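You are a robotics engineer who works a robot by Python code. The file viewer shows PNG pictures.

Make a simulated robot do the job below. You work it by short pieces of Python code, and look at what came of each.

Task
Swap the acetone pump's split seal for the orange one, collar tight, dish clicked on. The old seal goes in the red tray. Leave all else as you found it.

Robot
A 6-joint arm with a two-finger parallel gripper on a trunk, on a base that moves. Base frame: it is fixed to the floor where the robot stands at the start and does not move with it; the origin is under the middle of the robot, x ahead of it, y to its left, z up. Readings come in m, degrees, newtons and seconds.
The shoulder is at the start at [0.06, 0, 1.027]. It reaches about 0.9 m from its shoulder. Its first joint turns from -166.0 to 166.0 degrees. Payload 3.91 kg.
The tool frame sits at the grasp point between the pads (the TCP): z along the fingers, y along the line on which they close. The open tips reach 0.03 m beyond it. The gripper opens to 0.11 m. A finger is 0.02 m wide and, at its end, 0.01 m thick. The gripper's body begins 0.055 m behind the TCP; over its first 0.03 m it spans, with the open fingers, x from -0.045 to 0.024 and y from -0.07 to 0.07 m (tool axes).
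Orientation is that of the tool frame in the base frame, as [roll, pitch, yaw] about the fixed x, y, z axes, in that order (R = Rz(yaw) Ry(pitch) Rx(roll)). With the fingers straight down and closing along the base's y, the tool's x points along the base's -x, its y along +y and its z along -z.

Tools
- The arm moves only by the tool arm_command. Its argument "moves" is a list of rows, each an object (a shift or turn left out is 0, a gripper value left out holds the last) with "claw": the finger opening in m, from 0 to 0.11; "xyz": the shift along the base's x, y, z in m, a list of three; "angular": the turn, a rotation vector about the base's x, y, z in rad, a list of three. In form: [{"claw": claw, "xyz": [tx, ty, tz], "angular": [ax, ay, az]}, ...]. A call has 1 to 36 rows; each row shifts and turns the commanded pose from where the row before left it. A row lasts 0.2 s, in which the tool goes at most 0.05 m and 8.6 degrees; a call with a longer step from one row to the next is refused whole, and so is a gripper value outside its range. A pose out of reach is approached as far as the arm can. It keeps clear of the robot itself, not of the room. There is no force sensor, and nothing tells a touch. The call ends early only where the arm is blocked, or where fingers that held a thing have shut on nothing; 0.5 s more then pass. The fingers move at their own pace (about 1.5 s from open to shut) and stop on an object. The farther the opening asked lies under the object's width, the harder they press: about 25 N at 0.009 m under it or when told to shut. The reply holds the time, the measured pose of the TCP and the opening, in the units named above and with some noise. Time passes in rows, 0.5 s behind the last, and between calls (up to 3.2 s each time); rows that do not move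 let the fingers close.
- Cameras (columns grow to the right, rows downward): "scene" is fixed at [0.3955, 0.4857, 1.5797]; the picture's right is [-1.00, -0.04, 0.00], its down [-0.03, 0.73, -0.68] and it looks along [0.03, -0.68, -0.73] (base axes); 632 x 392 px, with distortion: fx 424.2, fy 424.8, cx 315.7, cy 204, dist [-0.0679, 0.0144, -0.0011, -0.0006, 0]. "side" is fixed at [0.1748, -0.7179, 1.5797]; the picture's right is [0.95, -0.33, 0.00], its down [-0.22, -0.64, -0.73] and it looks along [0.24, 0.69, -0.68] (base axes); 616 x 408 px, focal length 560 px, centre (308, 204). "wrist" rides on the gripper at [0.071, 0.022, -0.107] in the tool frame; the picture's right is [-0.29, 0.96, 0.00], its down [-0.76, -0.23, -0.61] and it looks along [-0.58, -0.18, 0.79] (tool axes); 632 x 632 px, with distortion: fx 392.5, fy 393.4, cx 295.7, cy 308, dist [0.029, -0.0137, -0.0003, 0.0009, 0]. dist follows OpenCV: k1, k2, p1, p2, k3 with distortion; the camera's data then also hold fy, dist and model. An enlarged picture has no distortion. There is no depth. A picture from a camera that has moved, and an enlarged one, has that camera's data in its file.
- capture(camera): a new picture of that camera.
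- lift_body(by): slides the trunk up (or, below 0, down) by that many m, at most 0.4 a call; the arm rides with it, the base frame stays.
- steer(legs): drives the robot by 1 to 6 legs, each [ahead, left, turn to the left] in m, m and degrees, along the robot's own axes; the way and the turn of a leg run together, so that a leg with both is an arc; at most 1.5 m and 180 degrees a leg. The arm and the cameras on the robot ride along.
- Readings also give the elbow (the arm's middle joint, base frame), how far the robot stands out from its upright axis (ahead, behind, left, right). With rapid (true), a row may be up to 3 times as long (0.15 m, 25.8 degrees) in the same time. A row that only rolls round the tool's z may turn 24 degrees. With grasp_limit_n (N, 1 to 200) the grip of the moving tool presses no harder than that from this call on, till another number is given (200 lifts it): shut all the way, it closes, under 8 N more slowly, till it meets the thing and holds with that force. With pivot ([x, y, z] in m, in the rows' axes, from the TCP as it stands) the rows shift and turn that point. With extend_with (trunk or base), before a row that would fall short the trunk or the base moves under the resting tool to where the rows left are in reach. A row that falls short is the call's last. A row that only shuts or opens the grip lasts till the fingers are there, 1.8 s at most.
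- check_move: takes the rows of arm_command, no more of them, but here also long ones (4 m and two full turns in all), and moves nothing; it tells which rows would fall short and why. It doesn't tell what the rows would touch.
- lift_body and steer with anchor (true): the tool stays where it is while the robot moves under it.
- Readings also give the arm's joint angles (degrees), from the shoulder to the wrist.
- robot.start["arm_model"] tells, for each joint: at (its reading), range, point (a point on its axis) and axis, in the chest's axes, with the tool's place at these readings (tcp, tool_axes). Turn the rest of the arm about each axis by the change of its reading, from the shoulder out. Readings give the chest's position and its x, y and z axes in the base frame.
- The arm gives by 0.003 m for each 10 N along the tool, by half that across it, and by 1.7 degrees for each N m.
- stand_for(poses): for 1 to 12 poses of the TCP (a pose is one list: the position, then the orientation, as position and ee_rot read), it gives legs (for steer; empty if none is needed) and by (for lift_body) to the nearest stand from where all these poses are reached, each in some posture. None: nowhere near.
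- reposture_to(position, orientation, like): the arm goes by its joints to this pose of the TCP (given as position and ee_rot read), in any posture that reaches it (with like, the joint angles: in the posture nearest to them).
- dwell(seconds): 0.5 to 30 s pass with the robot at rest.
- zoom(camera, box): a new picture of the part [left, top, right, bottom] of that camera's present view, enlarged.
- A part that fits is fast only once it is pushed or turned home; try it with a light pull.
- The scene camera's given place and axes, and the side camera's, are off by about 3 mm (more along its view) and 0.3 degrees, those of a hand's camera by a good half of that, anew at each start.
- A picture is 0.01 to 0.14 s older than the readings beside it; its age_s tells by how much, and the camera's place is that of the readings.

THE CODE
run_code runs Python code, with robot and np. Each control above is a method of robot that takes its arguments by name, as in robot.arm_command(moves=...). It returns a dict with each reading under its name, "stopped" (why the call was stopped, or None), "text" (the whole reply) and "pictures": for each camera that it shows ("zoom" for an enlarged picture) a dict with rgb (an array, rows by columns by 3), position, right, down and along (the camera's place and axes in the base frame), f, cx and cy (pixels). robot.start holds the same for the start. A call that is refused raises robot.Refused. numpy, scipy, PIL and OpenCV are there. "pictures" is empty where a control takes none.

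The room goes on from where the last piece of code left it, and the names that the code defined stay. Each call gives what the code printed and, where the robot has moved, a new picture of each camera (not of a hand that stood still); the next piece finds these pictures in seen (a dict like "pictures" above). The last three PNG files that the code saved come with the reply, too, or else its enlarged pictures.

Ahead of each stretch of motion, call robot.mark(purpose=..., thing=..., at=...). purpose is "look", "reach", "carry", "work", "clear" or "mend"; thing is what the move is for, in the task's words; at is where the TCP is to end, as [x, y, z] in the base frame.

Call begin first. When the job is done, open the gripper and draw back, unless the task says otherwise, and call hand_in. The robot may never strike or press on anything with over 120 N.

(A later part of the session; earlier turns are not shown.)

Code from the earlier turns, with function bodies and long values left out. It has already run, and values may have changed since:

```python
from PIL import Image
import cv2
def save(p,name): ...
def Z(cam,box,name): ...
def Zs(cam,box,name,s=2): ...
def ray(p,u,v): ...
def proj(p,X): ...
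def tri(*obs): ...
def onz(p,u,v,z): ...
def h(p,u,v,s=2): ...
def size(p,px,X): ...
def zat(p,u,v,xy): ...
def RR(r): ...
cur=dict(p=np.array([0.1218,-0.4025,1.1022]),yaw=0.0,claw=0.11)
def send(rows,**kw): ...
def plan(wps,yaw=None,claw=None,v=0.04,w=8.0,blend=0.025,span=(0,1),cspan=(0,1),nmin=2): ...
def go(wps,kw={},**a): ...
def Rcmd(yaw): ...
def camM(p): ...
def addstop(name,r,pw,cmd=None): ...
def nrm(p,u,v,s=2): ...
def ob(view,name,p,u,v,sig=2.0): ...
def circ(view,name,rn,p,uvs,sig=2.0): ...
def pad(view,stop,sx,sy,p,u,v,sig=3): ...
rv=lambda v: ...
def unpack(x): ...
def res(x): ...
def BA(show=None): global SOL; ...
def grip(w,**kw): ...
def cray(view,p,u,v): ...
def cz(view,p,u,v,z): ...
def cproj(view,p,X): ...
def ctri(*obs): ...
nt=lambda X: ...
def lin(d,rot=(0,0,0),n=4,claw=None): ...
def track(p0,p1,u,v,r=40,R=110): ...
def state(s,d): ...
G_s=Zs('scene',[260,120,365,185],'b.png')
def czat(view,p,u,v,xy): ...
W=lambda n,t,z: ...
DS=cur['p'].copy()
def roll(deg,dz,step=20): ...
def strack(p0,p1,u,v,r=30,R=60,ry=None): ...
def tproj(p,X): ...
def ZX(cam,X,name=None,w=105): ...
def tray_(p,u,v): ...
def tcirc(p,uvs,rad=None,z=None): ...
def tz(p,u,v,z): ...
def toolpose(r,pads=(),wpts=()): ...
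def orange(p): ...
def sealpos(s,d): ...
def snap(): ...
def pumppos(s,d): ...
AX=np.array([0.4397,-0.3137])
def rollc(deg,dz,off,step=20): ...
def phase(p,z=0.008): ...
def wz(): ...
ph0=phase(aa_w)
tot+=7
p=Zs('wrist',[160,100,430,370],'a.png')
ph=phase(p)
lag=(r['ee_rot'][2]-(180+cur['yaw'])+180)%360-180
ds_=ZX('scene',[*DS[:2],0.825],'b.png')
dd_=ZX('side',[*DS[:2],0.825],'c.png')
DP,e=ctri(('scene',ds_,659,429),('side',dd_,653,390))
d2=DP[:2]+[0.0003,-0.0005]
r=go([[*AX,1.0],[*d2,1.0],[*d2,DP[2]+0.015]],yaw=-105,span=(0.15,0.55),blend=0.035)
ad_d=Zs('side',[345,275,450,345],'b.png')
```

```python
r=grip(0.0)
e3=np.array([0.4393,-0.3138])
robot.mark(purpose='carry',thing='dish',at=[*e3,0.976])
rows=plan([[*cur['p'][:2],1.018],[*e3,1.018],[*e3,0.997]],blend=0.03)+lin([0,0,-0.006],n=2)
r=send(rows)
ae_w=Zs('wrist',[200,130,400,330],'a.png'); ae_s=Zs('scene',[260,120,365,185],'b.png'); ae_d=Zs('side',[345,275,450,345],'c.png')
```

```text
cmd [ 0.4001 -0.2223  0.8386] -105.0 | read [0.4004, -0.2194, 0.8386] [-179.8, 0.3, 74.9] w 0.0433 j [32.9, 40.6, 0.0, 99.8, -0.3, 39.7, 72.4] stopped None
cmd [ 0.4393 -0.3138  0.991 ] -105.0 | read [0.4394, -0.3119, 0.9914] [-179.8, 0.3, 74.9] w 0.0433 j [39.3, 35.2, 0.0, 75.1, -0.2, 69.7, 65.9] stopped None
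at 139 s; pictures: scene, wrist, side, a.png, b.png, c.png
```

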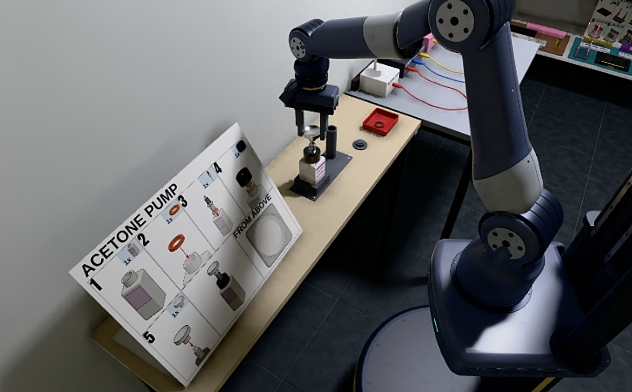

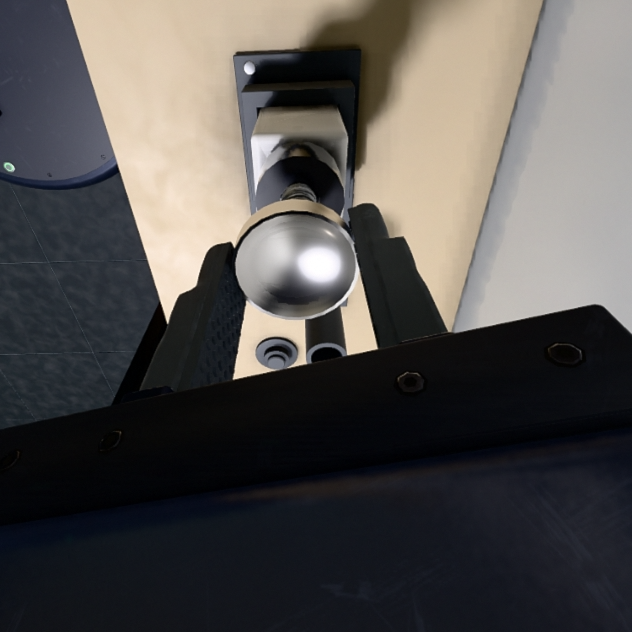

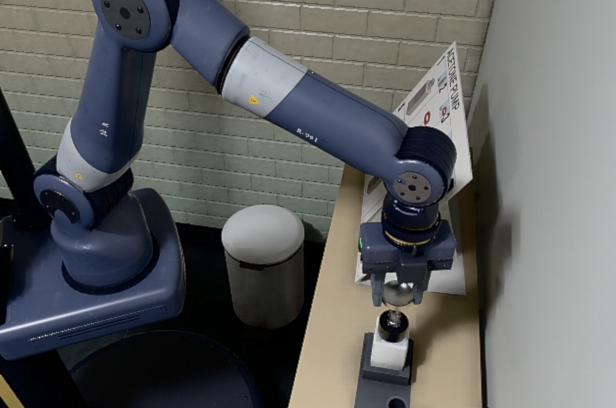

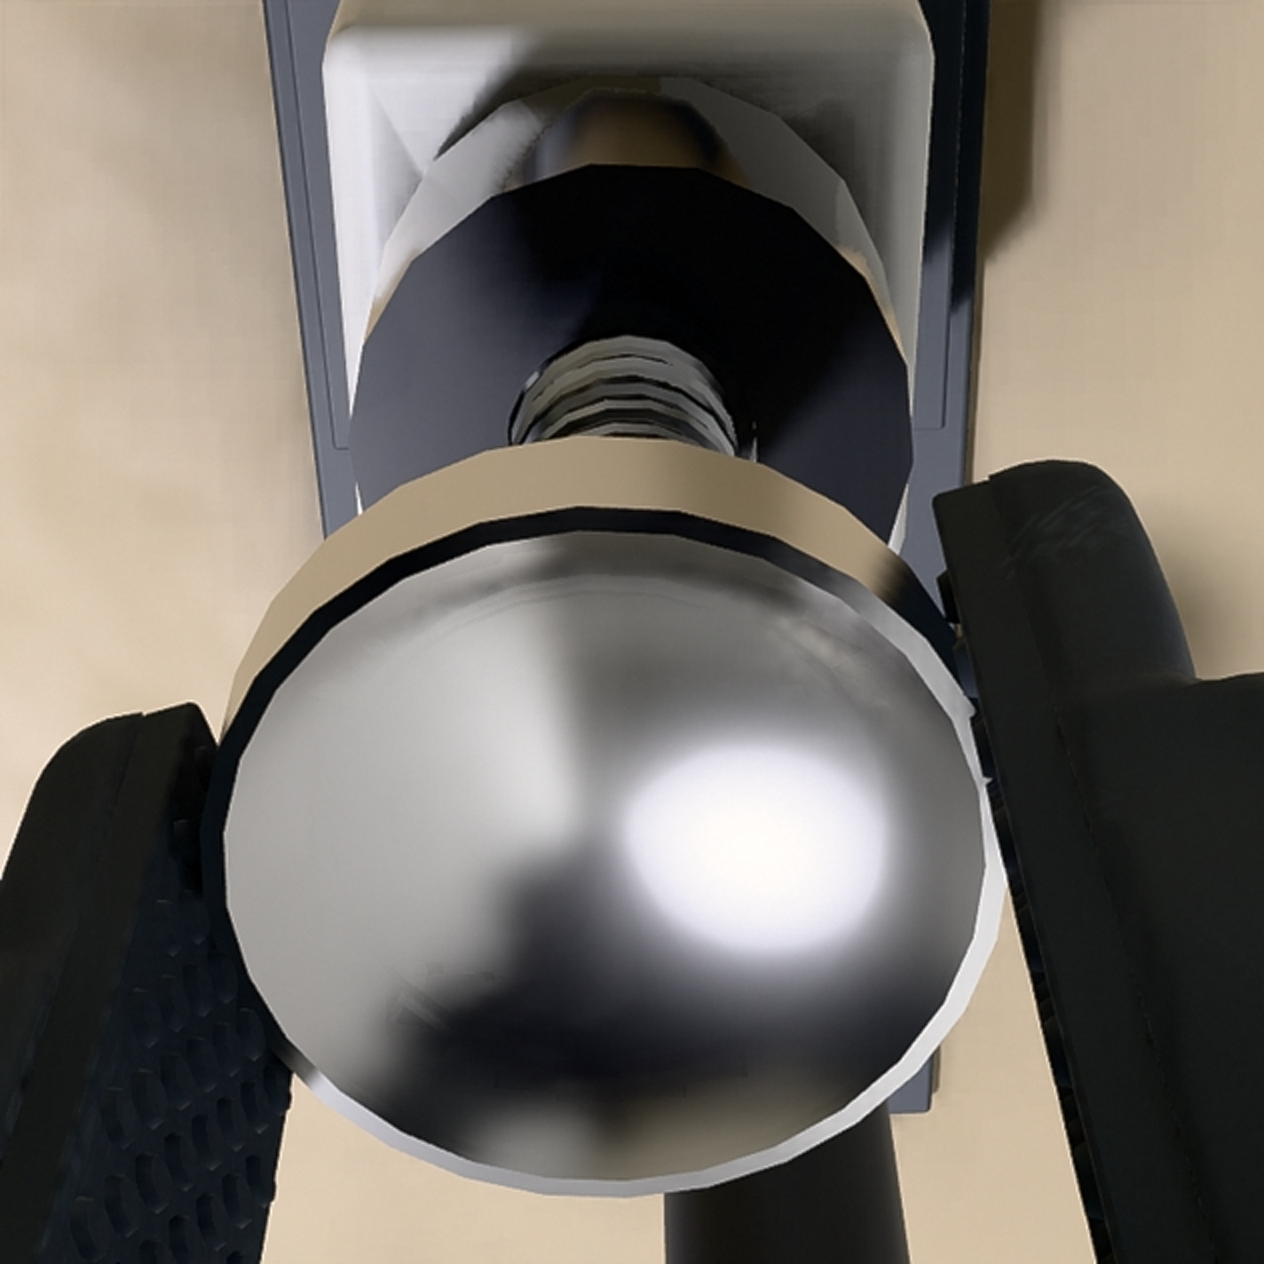

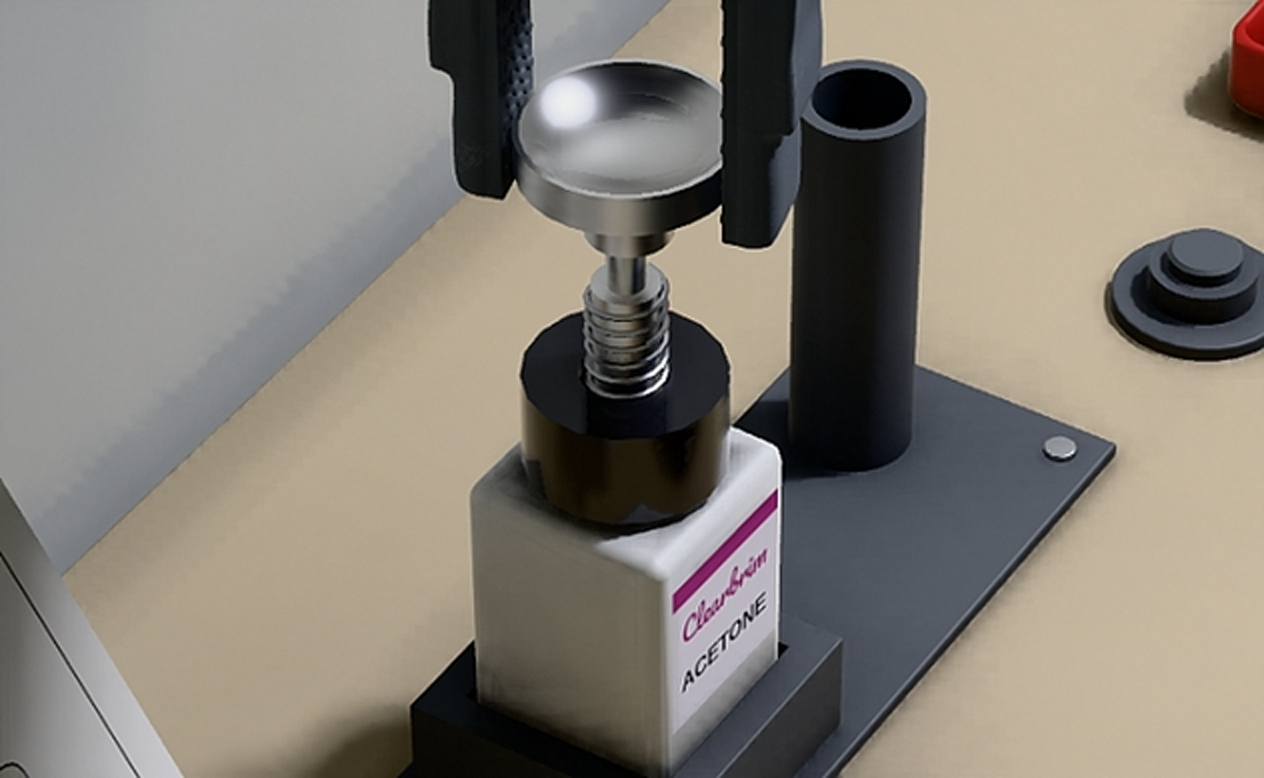

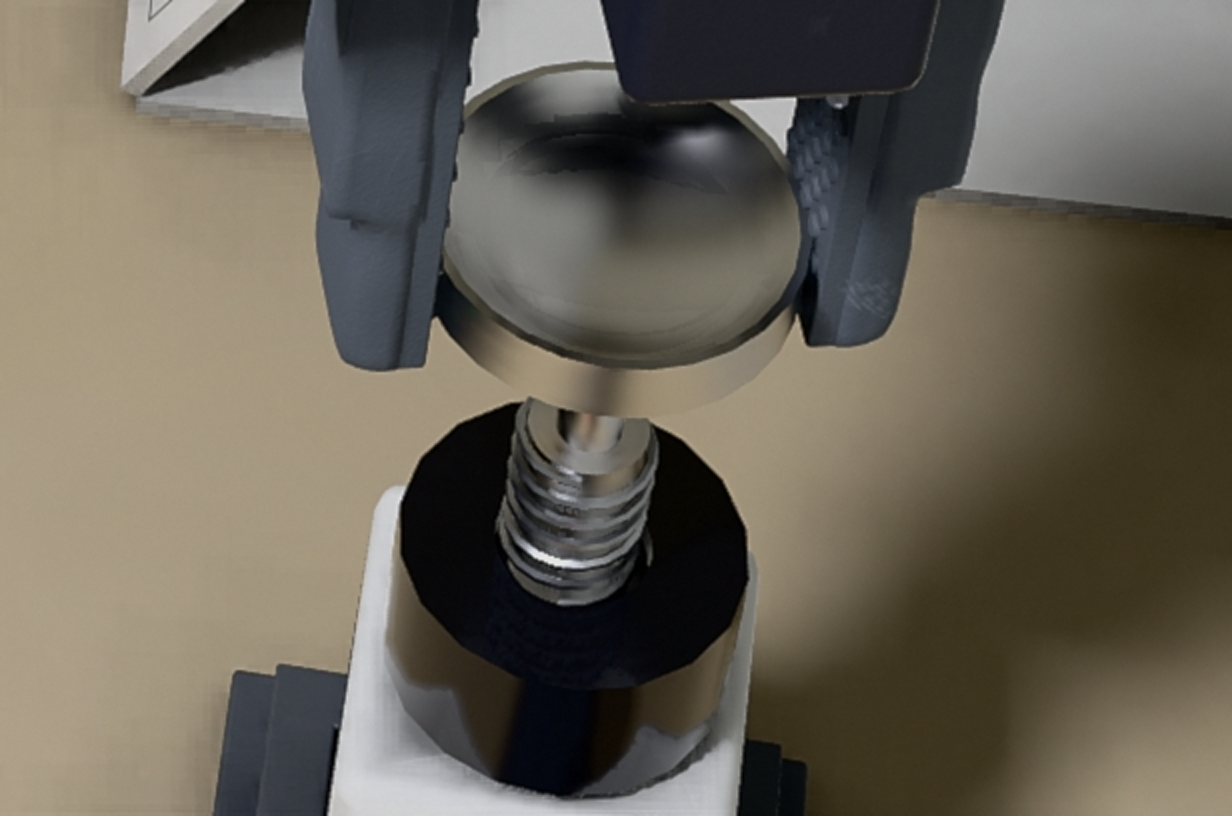

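```python
af_s=Zs('scene',[260,120,365,185],'a.png')
af_d=Zs('side',[345,275,450,345],'b.png')
af_w=Zs('wrist',[200,130,400,330],'c.png')
print(cur)
print(ctri(('scene',ae_s,630,129),('side',ae_d,618,215)))
print(ctri(('scene',ae_s,627,245),('side',ad_d,598,375)))
print(ctri(('scene',ae_s,627,283),('side',ae_d,592,427)))
```

```text
{'p': array([ 0.4393, -0.3138,  0.991 ]), 'yaw': np.float64(-104.99999999999997), 'claw': 0.0}
(array([ 0.439 , -0.3119,  0.9754]), [0.0004, 0.0004])
(array([ 0.4396, -0.313 ,  0.9458]), [0.0002, 0.0002])
(array([ 0.4398, -0.3133,  0.9359]), [0.0002, 0.0002])
at 139 s; pictures: a.png, b.png, c.png
```

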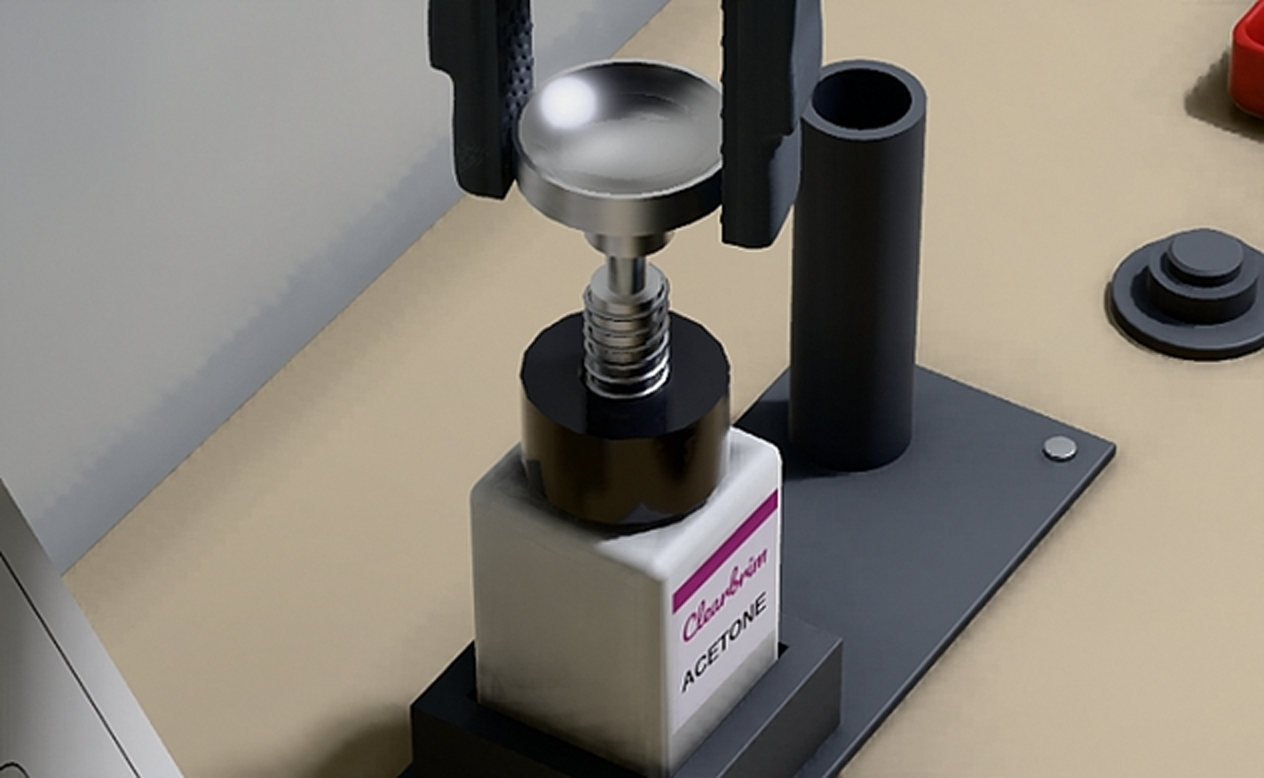

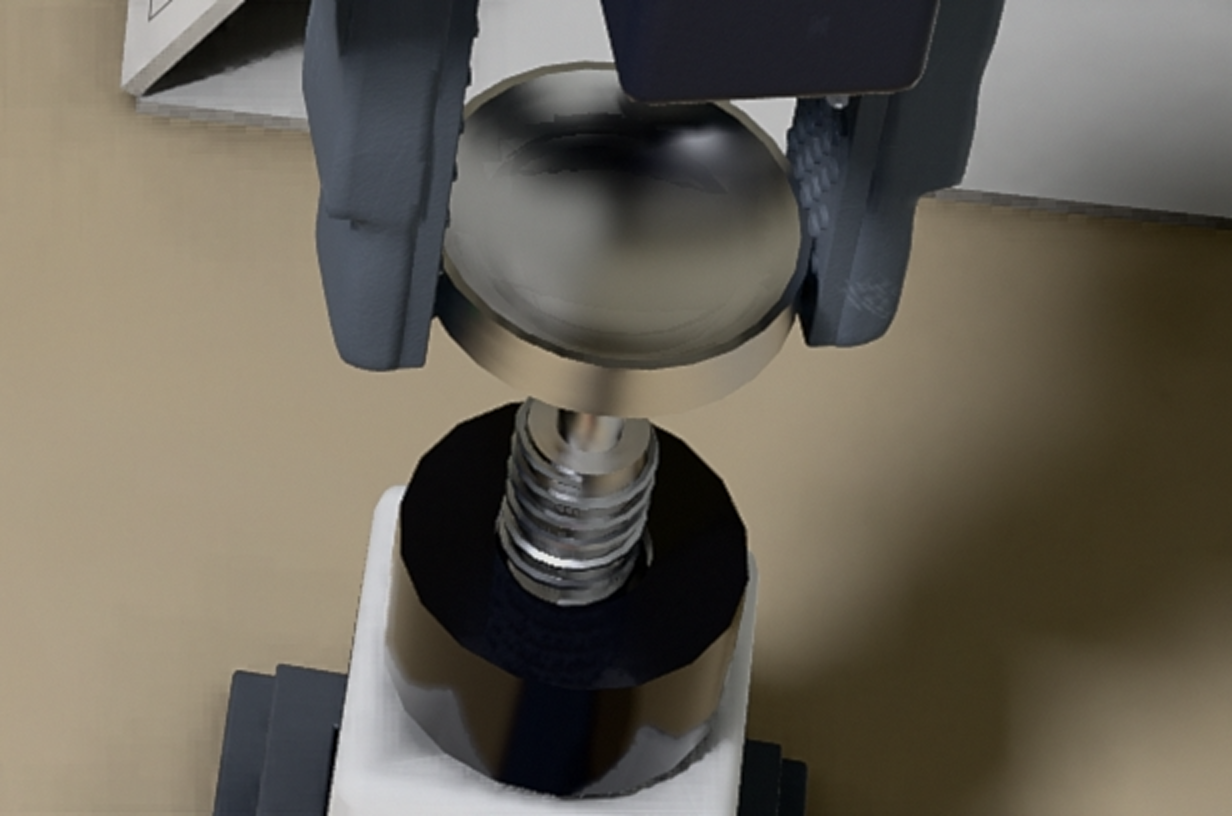

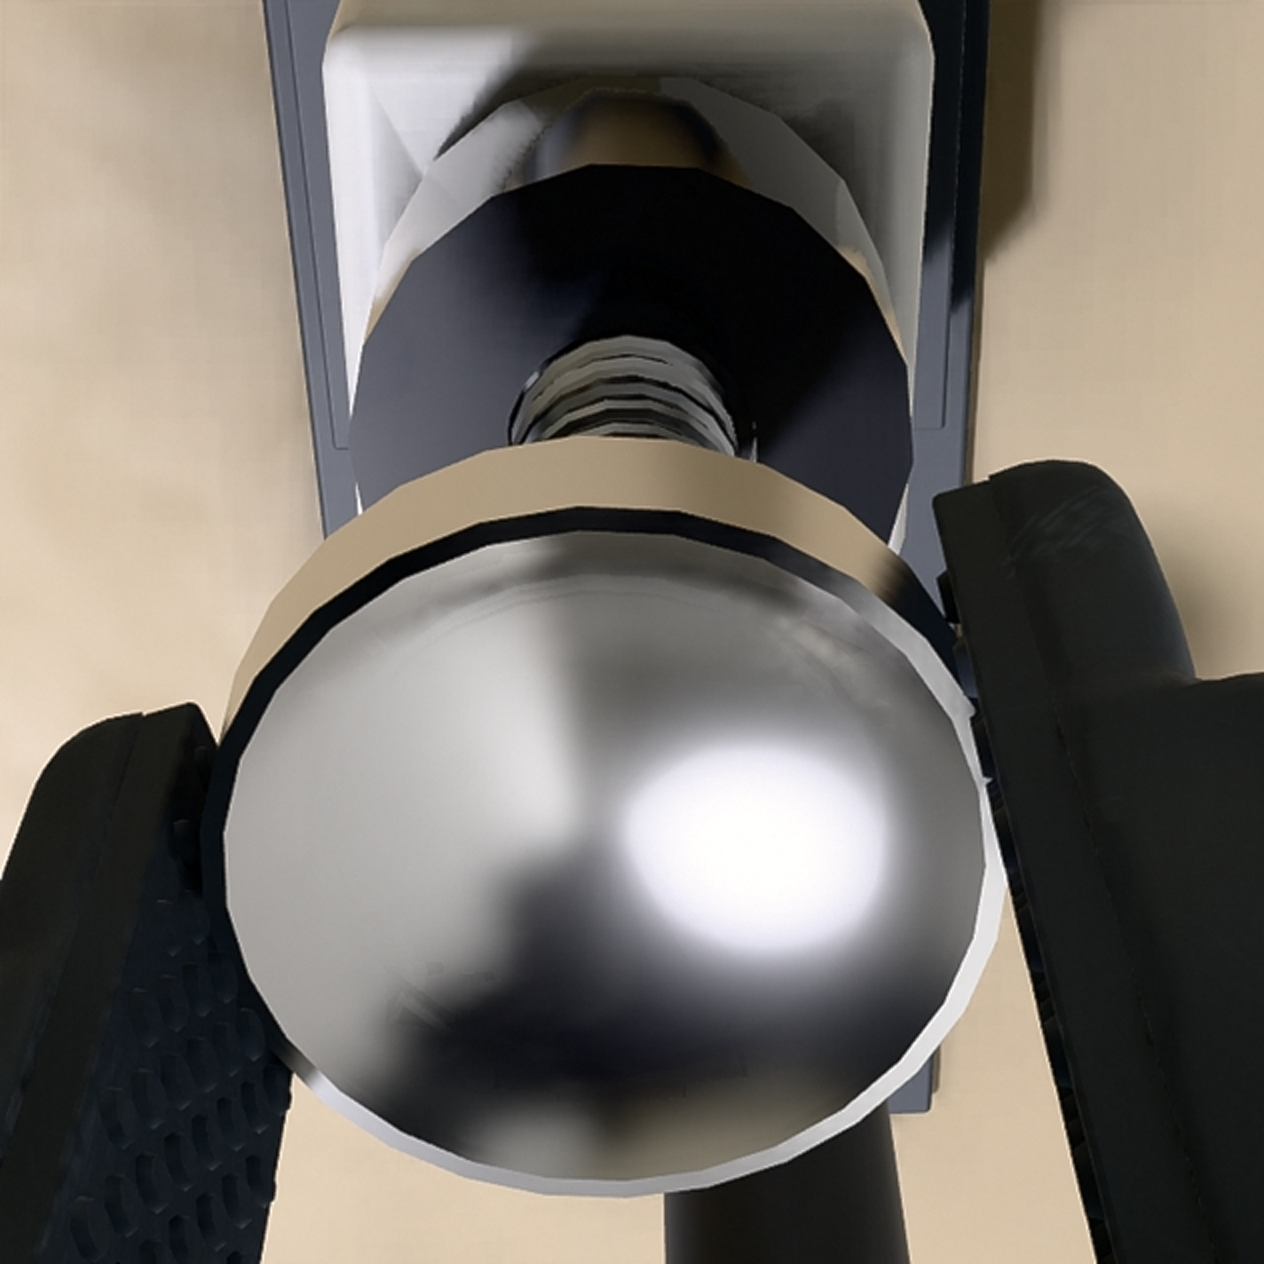

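```python
def ov(view,p,circs,name):
    im=cv2.resize(p['rgb'],None,fx=2,fy=2,interpolation=cv2.INTER_CUBIC).copy()
    for c,r,col in circs:
        a=np.linspace(0,2*np.pi,48,endpoint=False)
        X=np.array(c)+r*np.c_[np.cos(a),np.sin(a),0*a]
        for u,v in cproj(view,p,X): cv2.circle(im,(int(round(u)),int(round(v))),1,col,-1)
    Image.fromarray(im).save(name)
C=[((0.439,-0.3119,0.9754),0.0225,(255,0,0)),((0.439,-0.3119,0.9650),0.0225,(0,255,0)),((0.439,-0.3119,0.9505),0.009,(0,255,255)),((0.4397,-0.3131,0.9362),0.0075,(255,255,0)),((0.4397,-0.3131,0.9127),0.0225,(255,0,255))]
ov('scene',af_s,C,'a.png');ov('side',af_d,C,'b.png')
```

```text
at 139 s; pictures: a.png, b.png
```

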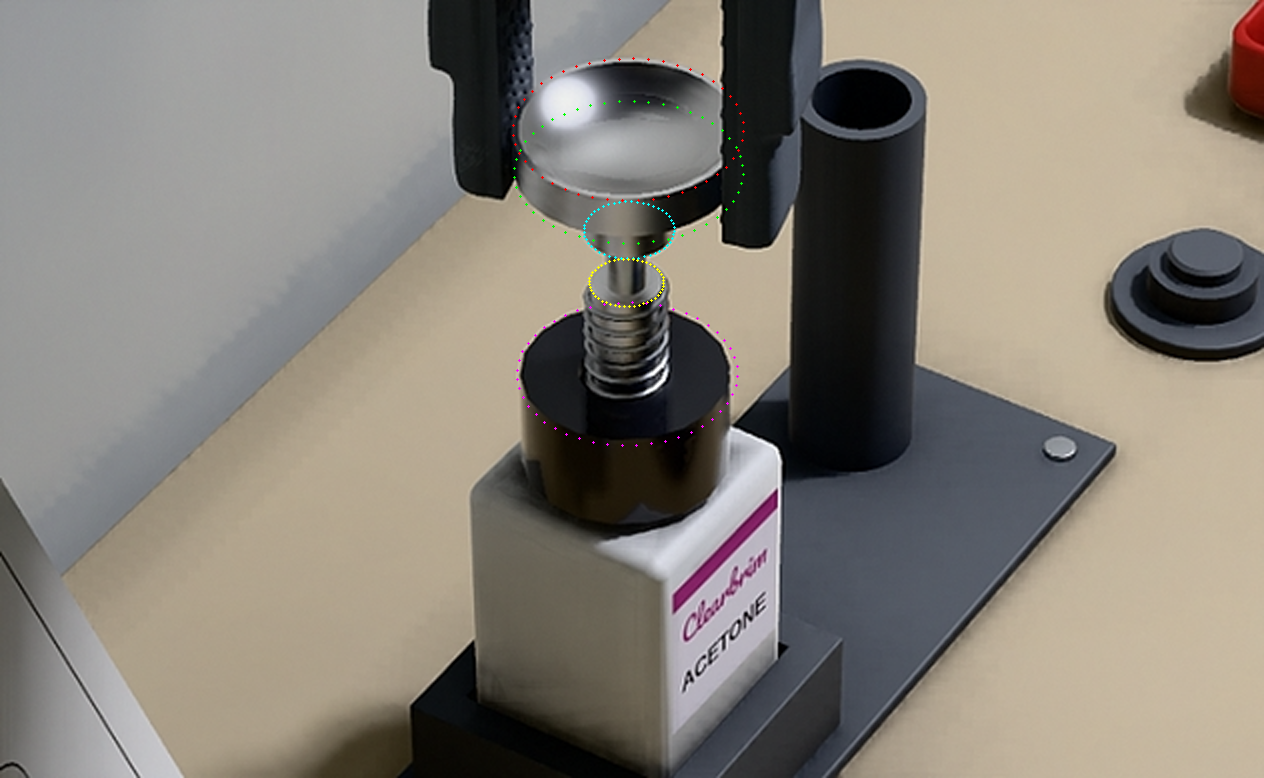

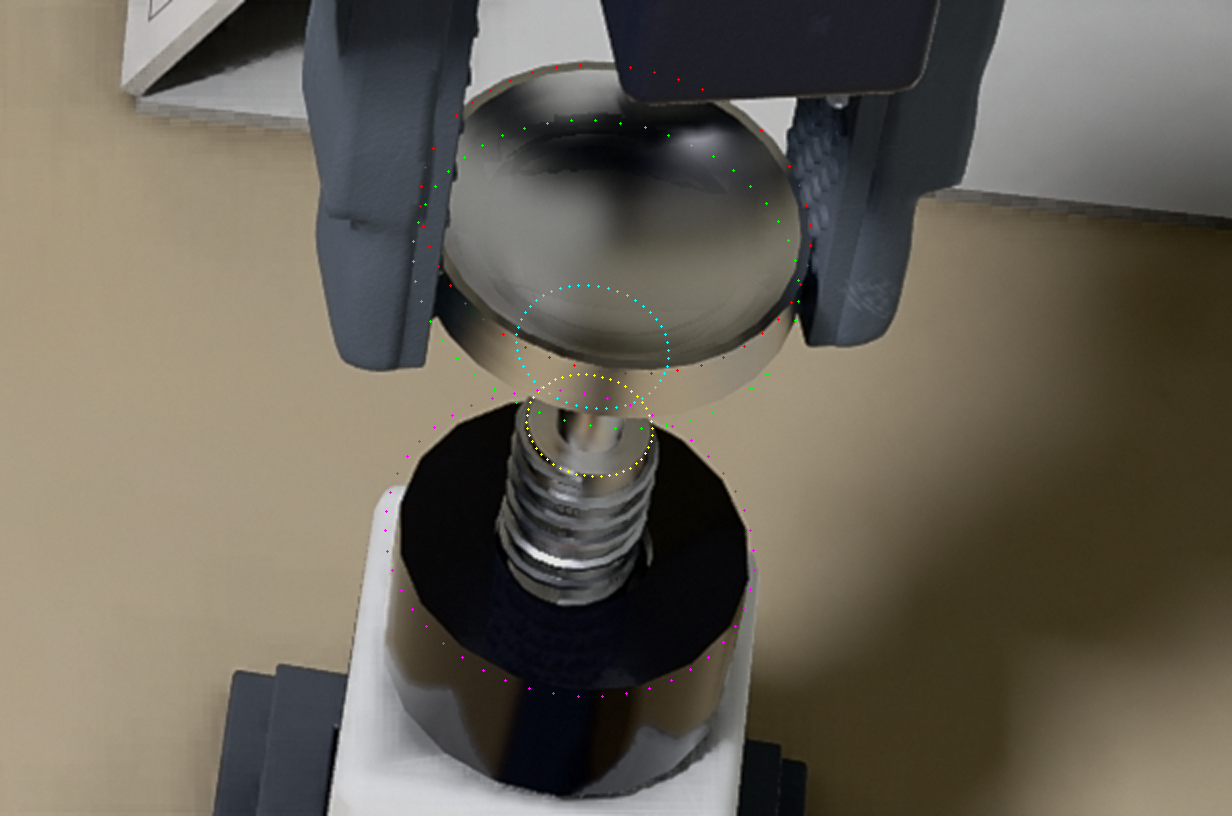

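```python
robot.mark(purpose='carry',thing='dish',at=[0.4400,-0.3150,0.9875])
r=send(lin([0.0007,-0.0012,-0.0035],n=3))
ag_s=Zs('scene',[260,120,365,185],'a.png')
ag_d=Zs('side',[345,275,450,345],'b.png')
s=strack(af_s,ag_s,630,195,r=50,R=40,ry=25); d=strack(af_d,ag_d,620,360,r=80,R=40,ry=25)
print(s,d)
print(ctri(('scene',ag_s,630+s[0],129+s[1]),('side',ag_d,618+d[0],215+d[1])))
print(strack(G_s,ag_s,725,640),strack(af_s,ag_s,725,640))
```

```text
cmd [ 0.44   -0.315   0.9875] -105.0 | read [0.4398, -0.3129, 0.9868] [-179.8, 0.2, 74.9] w 0.0433 j [39.5, 35.8, 0.0, 75.0, -0.2, 69.3, 65.8] stopped None
[-1.8  4.9] [10.  35.1]
(array([ 0.4394, -0.3147,  0.972 ]), [0.0003, 0.0003])
[-2. -1.] [-0. -0.]
at 140 s; pictures: scene, wrist, side, a.png, b.png
```

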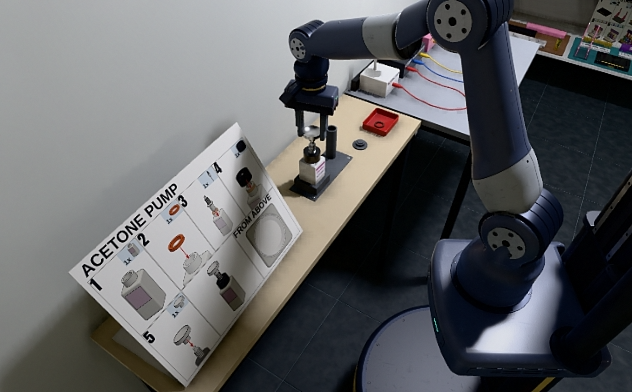

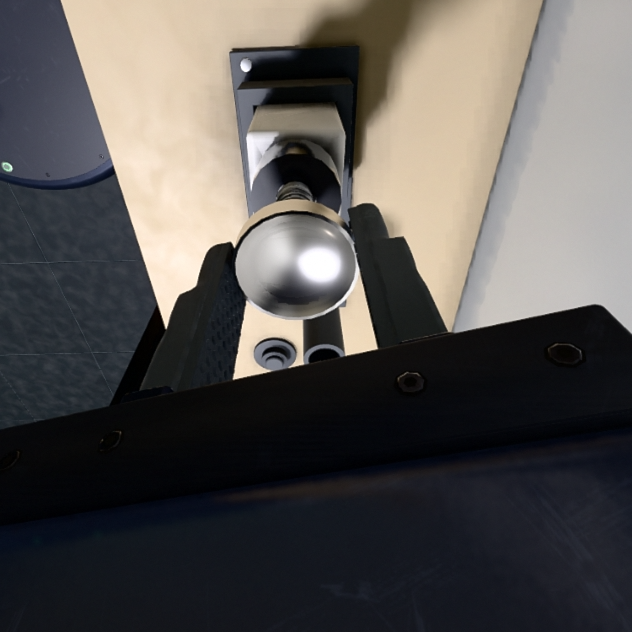

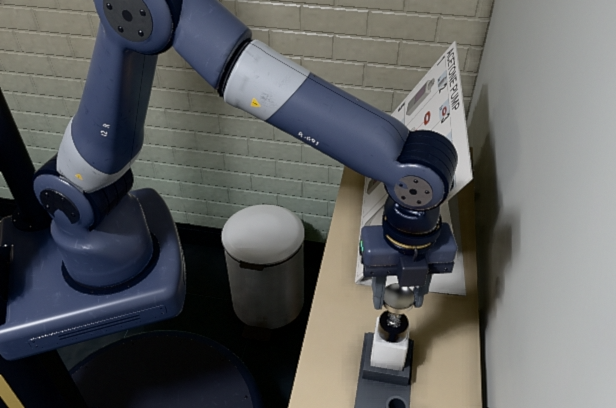

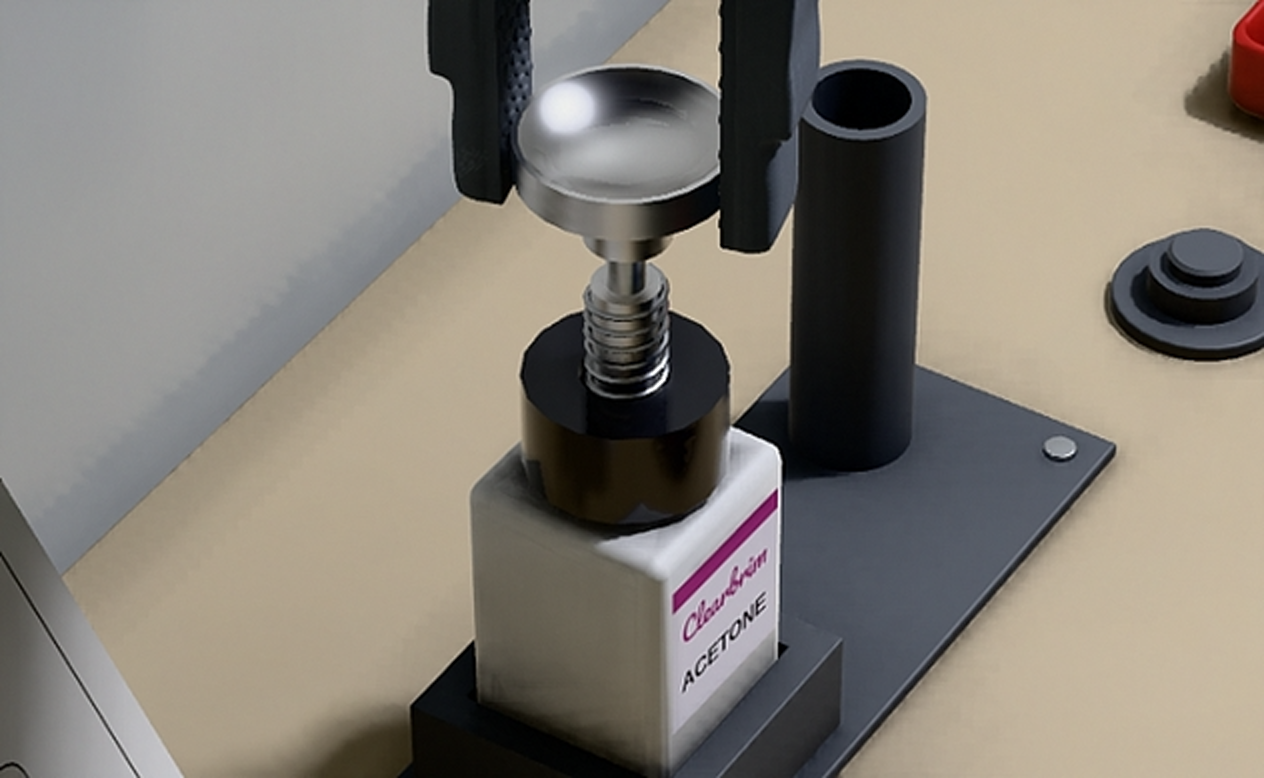

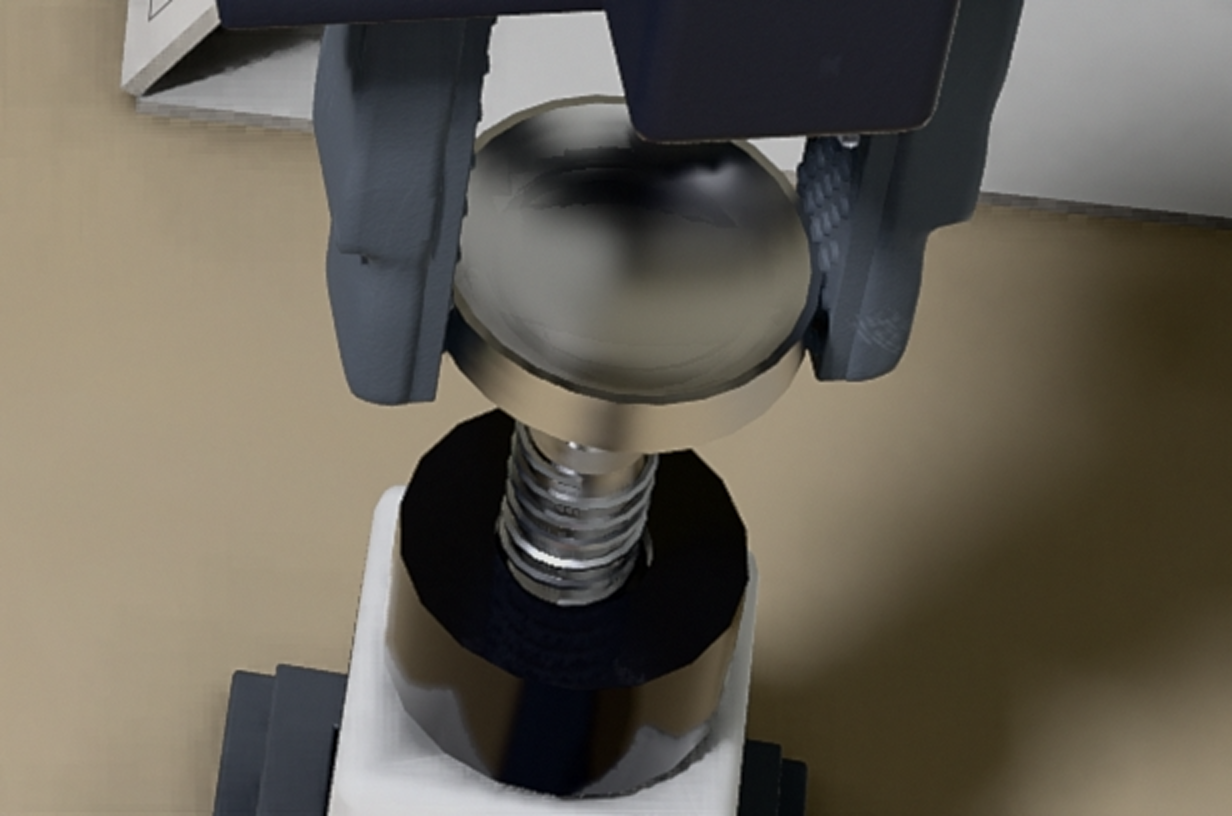

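```python
robot.mark(purpose='carry',thing='dish',at=[0.4402,-0.3143,0.9860])
r=send(lin([0.0002,0.0007,-0.0015],n=2))
def meas():
    s_=Zs('scene',[260,120,365,185],'a.png'); d_=Zs('side',[345,275,450,345],'b.png')
    s=strack(af_s,s_,630,195,r=50,R=90,ry=25); d=strack(af_d,d_,620,360,r=80,R=130,ry=25)
    print(s,d,'dish',ctri(('scene',s_,630+s[0],129+s[1]),('side',d_,618+d[0],215+d[1])))
    print('label',strack(af_s,s_,725,640),'collar',strack(af_s,s_,625,480,r=110,R=40,ry=45),strack(af_d,d_,570,700,r=190,R=50,ry=60))
    print('fingers',strack(af_s,s_,470,150,r=40,R=90,ry=55),strack(af_d,d_,370,320,r=50,R=130,ry=60))
    return s_,d_
ah_s,ah_d=meas()
```

```text
cmd [ 0.4402 -0.3143  0.986 ] -105.0 | read [0.4401, -0.3136, 0.9847] [-179.9, 0.3, 74.9] w 0.0433 j [39.4, 35.8, 0.0, 75.3, -0.2, 68.9, 65.8] stopped None
[-0.2 15. ] [ 3.5 38.8] dish (array([ 0.4391, -0.3138,  0.9703]), [0.0004, 0.0004])
label [0. 0.] collar [-0. -0.] [-0.  0.]
fingers [ 0.6 14.7] [ 4.1 37.7]
at 141 s; pictures: scene, wrist, side, a.png, b.png
```

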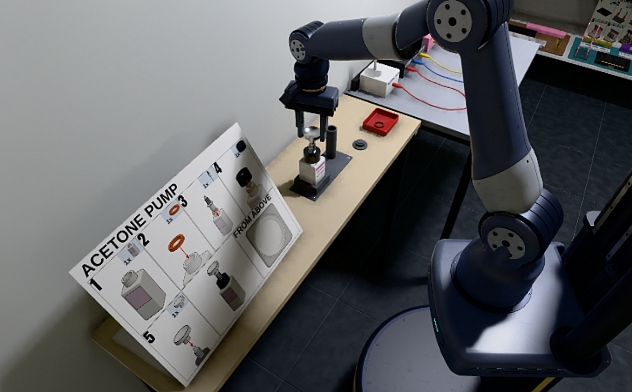

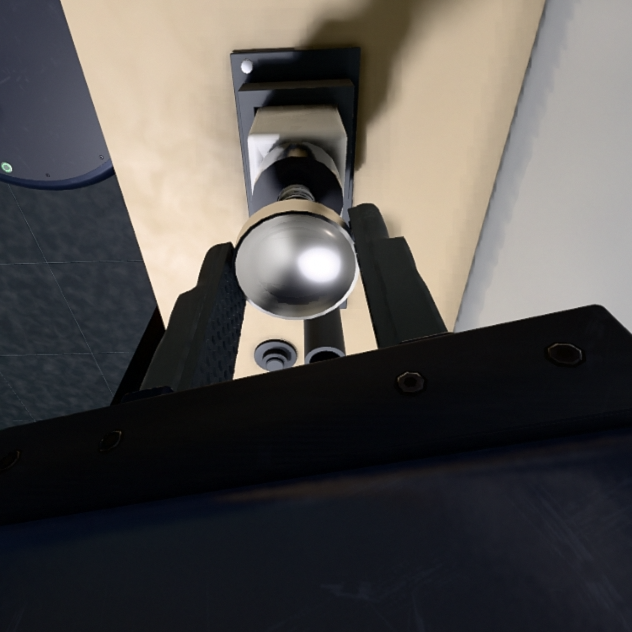

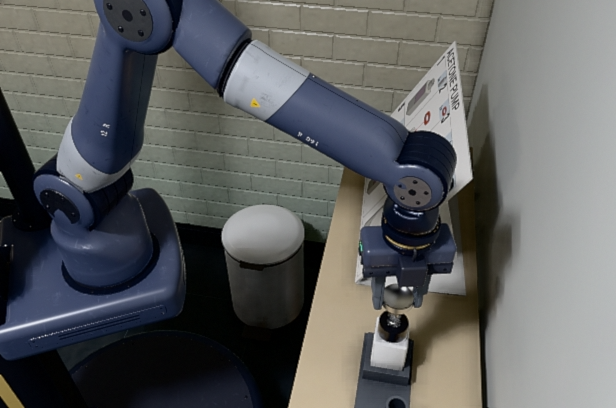

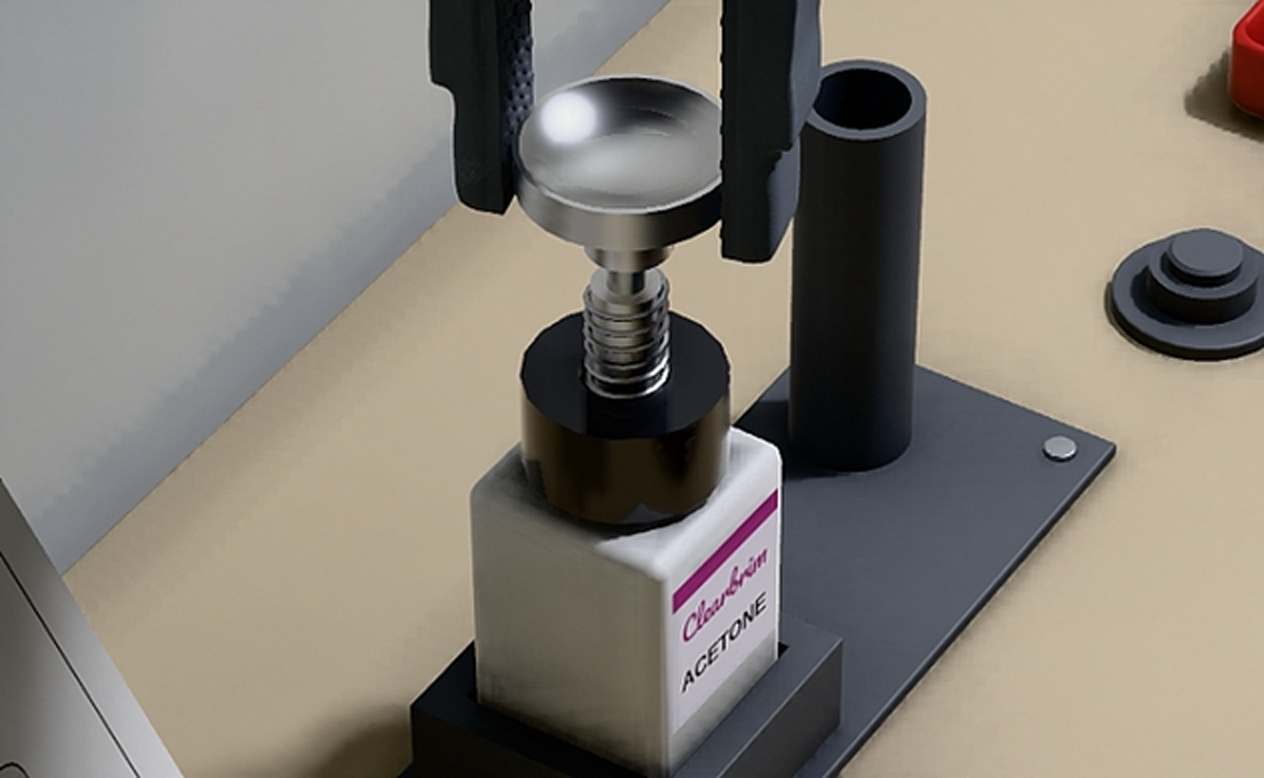

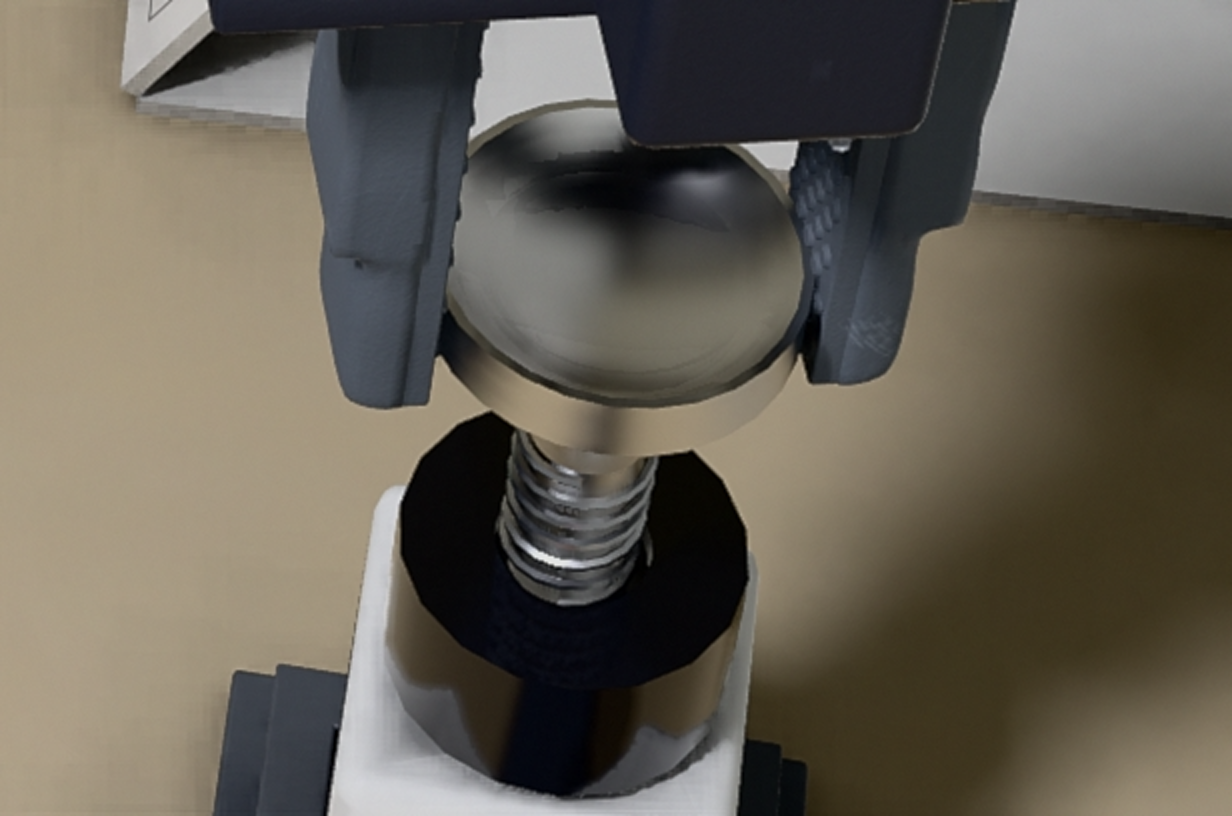

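```python
robot.mark(purpose='work',thing='dish',at=[0.4406,-0.3138,0.9765])
r=send([dict(xyz=[0.0004,0.0005,-0.0015])]+lin([0,0,-0.008],n=4))
ai_s,ai_d=meas()
```

```text
cmd [ 0.4406 -0.3138  0.9765] -105.0 | read [0.4396, -0.3126, 0.9766] [180.0, 0.2, 74.9] w 0.0433 j [39.3, 36.5, 0.0, 75.7, -0.2, 67.7, 65.9] stopped None
[-9.  51.9] [ 5.4 80.3] dish (array([ 0.4408, -0.3135,  0.9614]), [0.0002, 0.0002])
label [-1.2 -2.2] collar [-2.9 -1.7] [ 5.3 -0.1]
fingers [-6.6 50.1] [10.1 78.7]
at 142 s; pictures: scene, wrist, side, a.png, b.png
```

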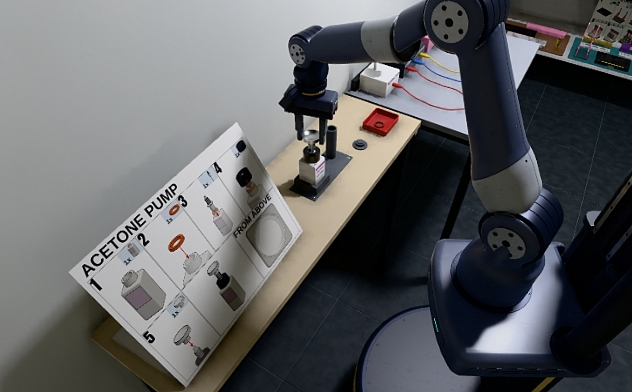

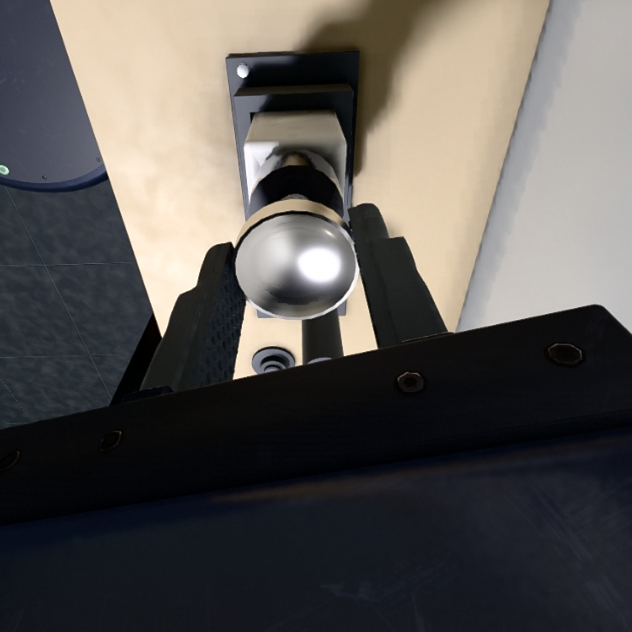

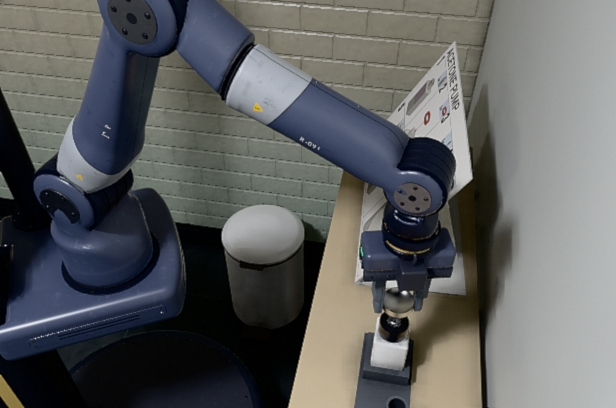

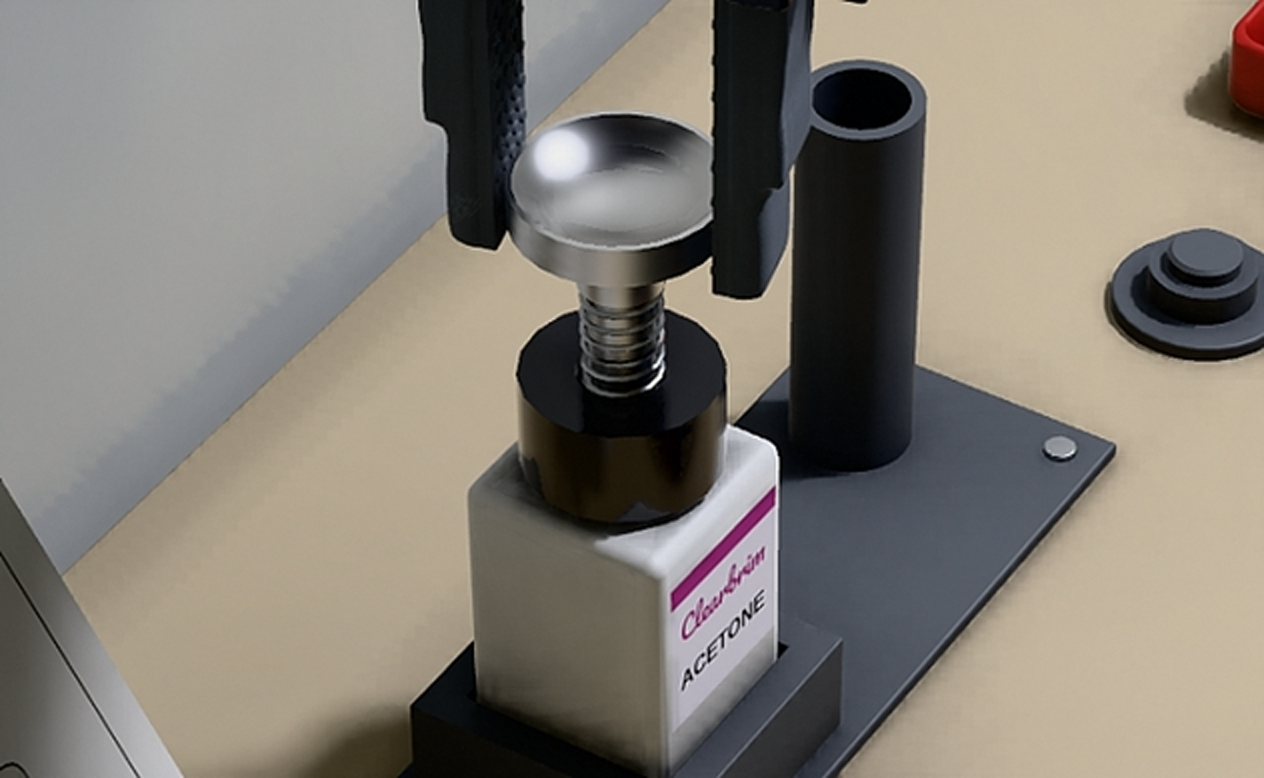

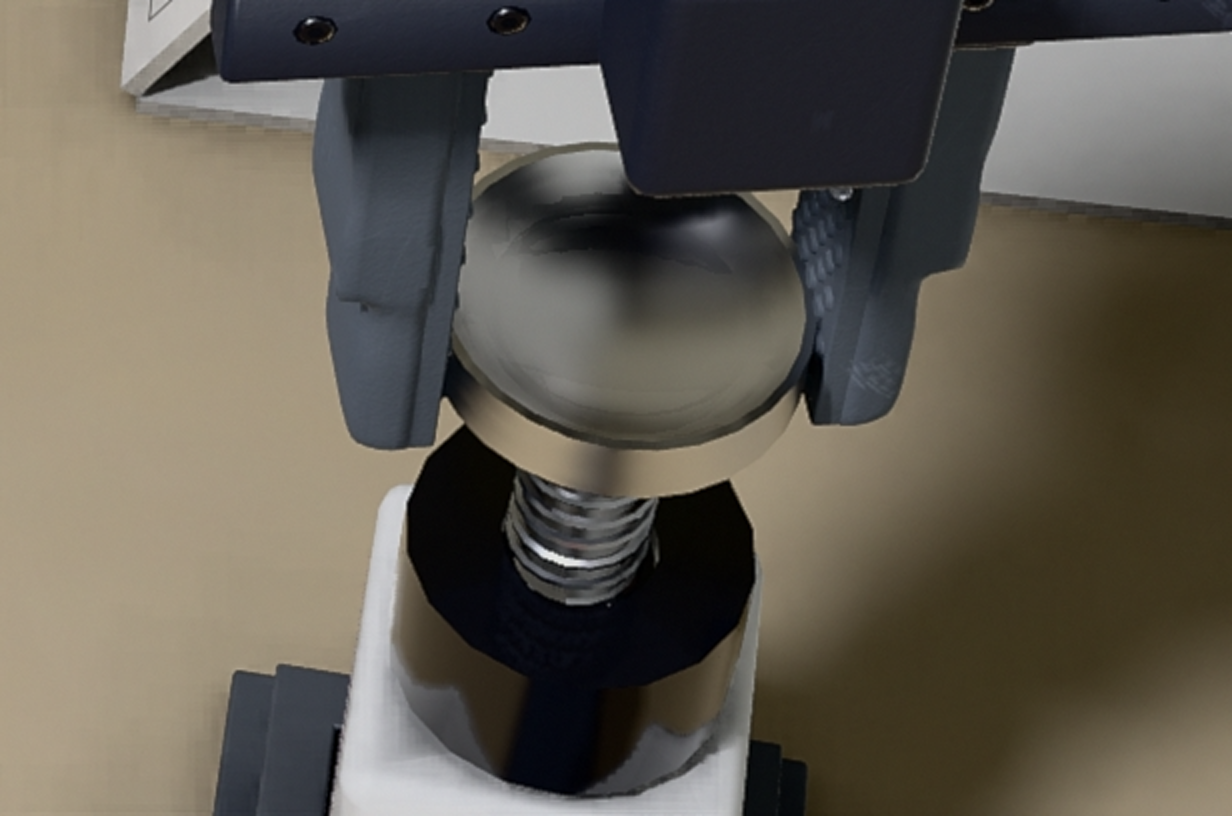

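```python
robot.mark(purpose='work',thing='dish',at=[0.4399,-0.3138,0.9700])
r=send(lin([-0.0007,0,-0.0065],n=4)+[dict(xyz=[0,0,0])])
aj_s,aj_d=meas()
```

```text
cmd [ 0.4399 -0.3138  0.97  ] -105.0 | read [0.4395, -0.3127, 0.9759] [179.6, 0.2, 74.9] w 0.0433 j [39.4, 36.4, 0.0, 76.2, -0.1, 67.1, 65.8] stopped None
[-0.7 54.3] [-3.7 84.2] dish (array([ 0.4394, -0.3134,  0.961 ]), [0.0005, 0.0005])
label [-0.1 -0.5] collar [-0.8 -0. ] [1.1 1.1]
fingers [-1.6 52. ] [ 1.7 83.2]
at 143 s; pictures: scene, wrist, side, a.png, b.png
```

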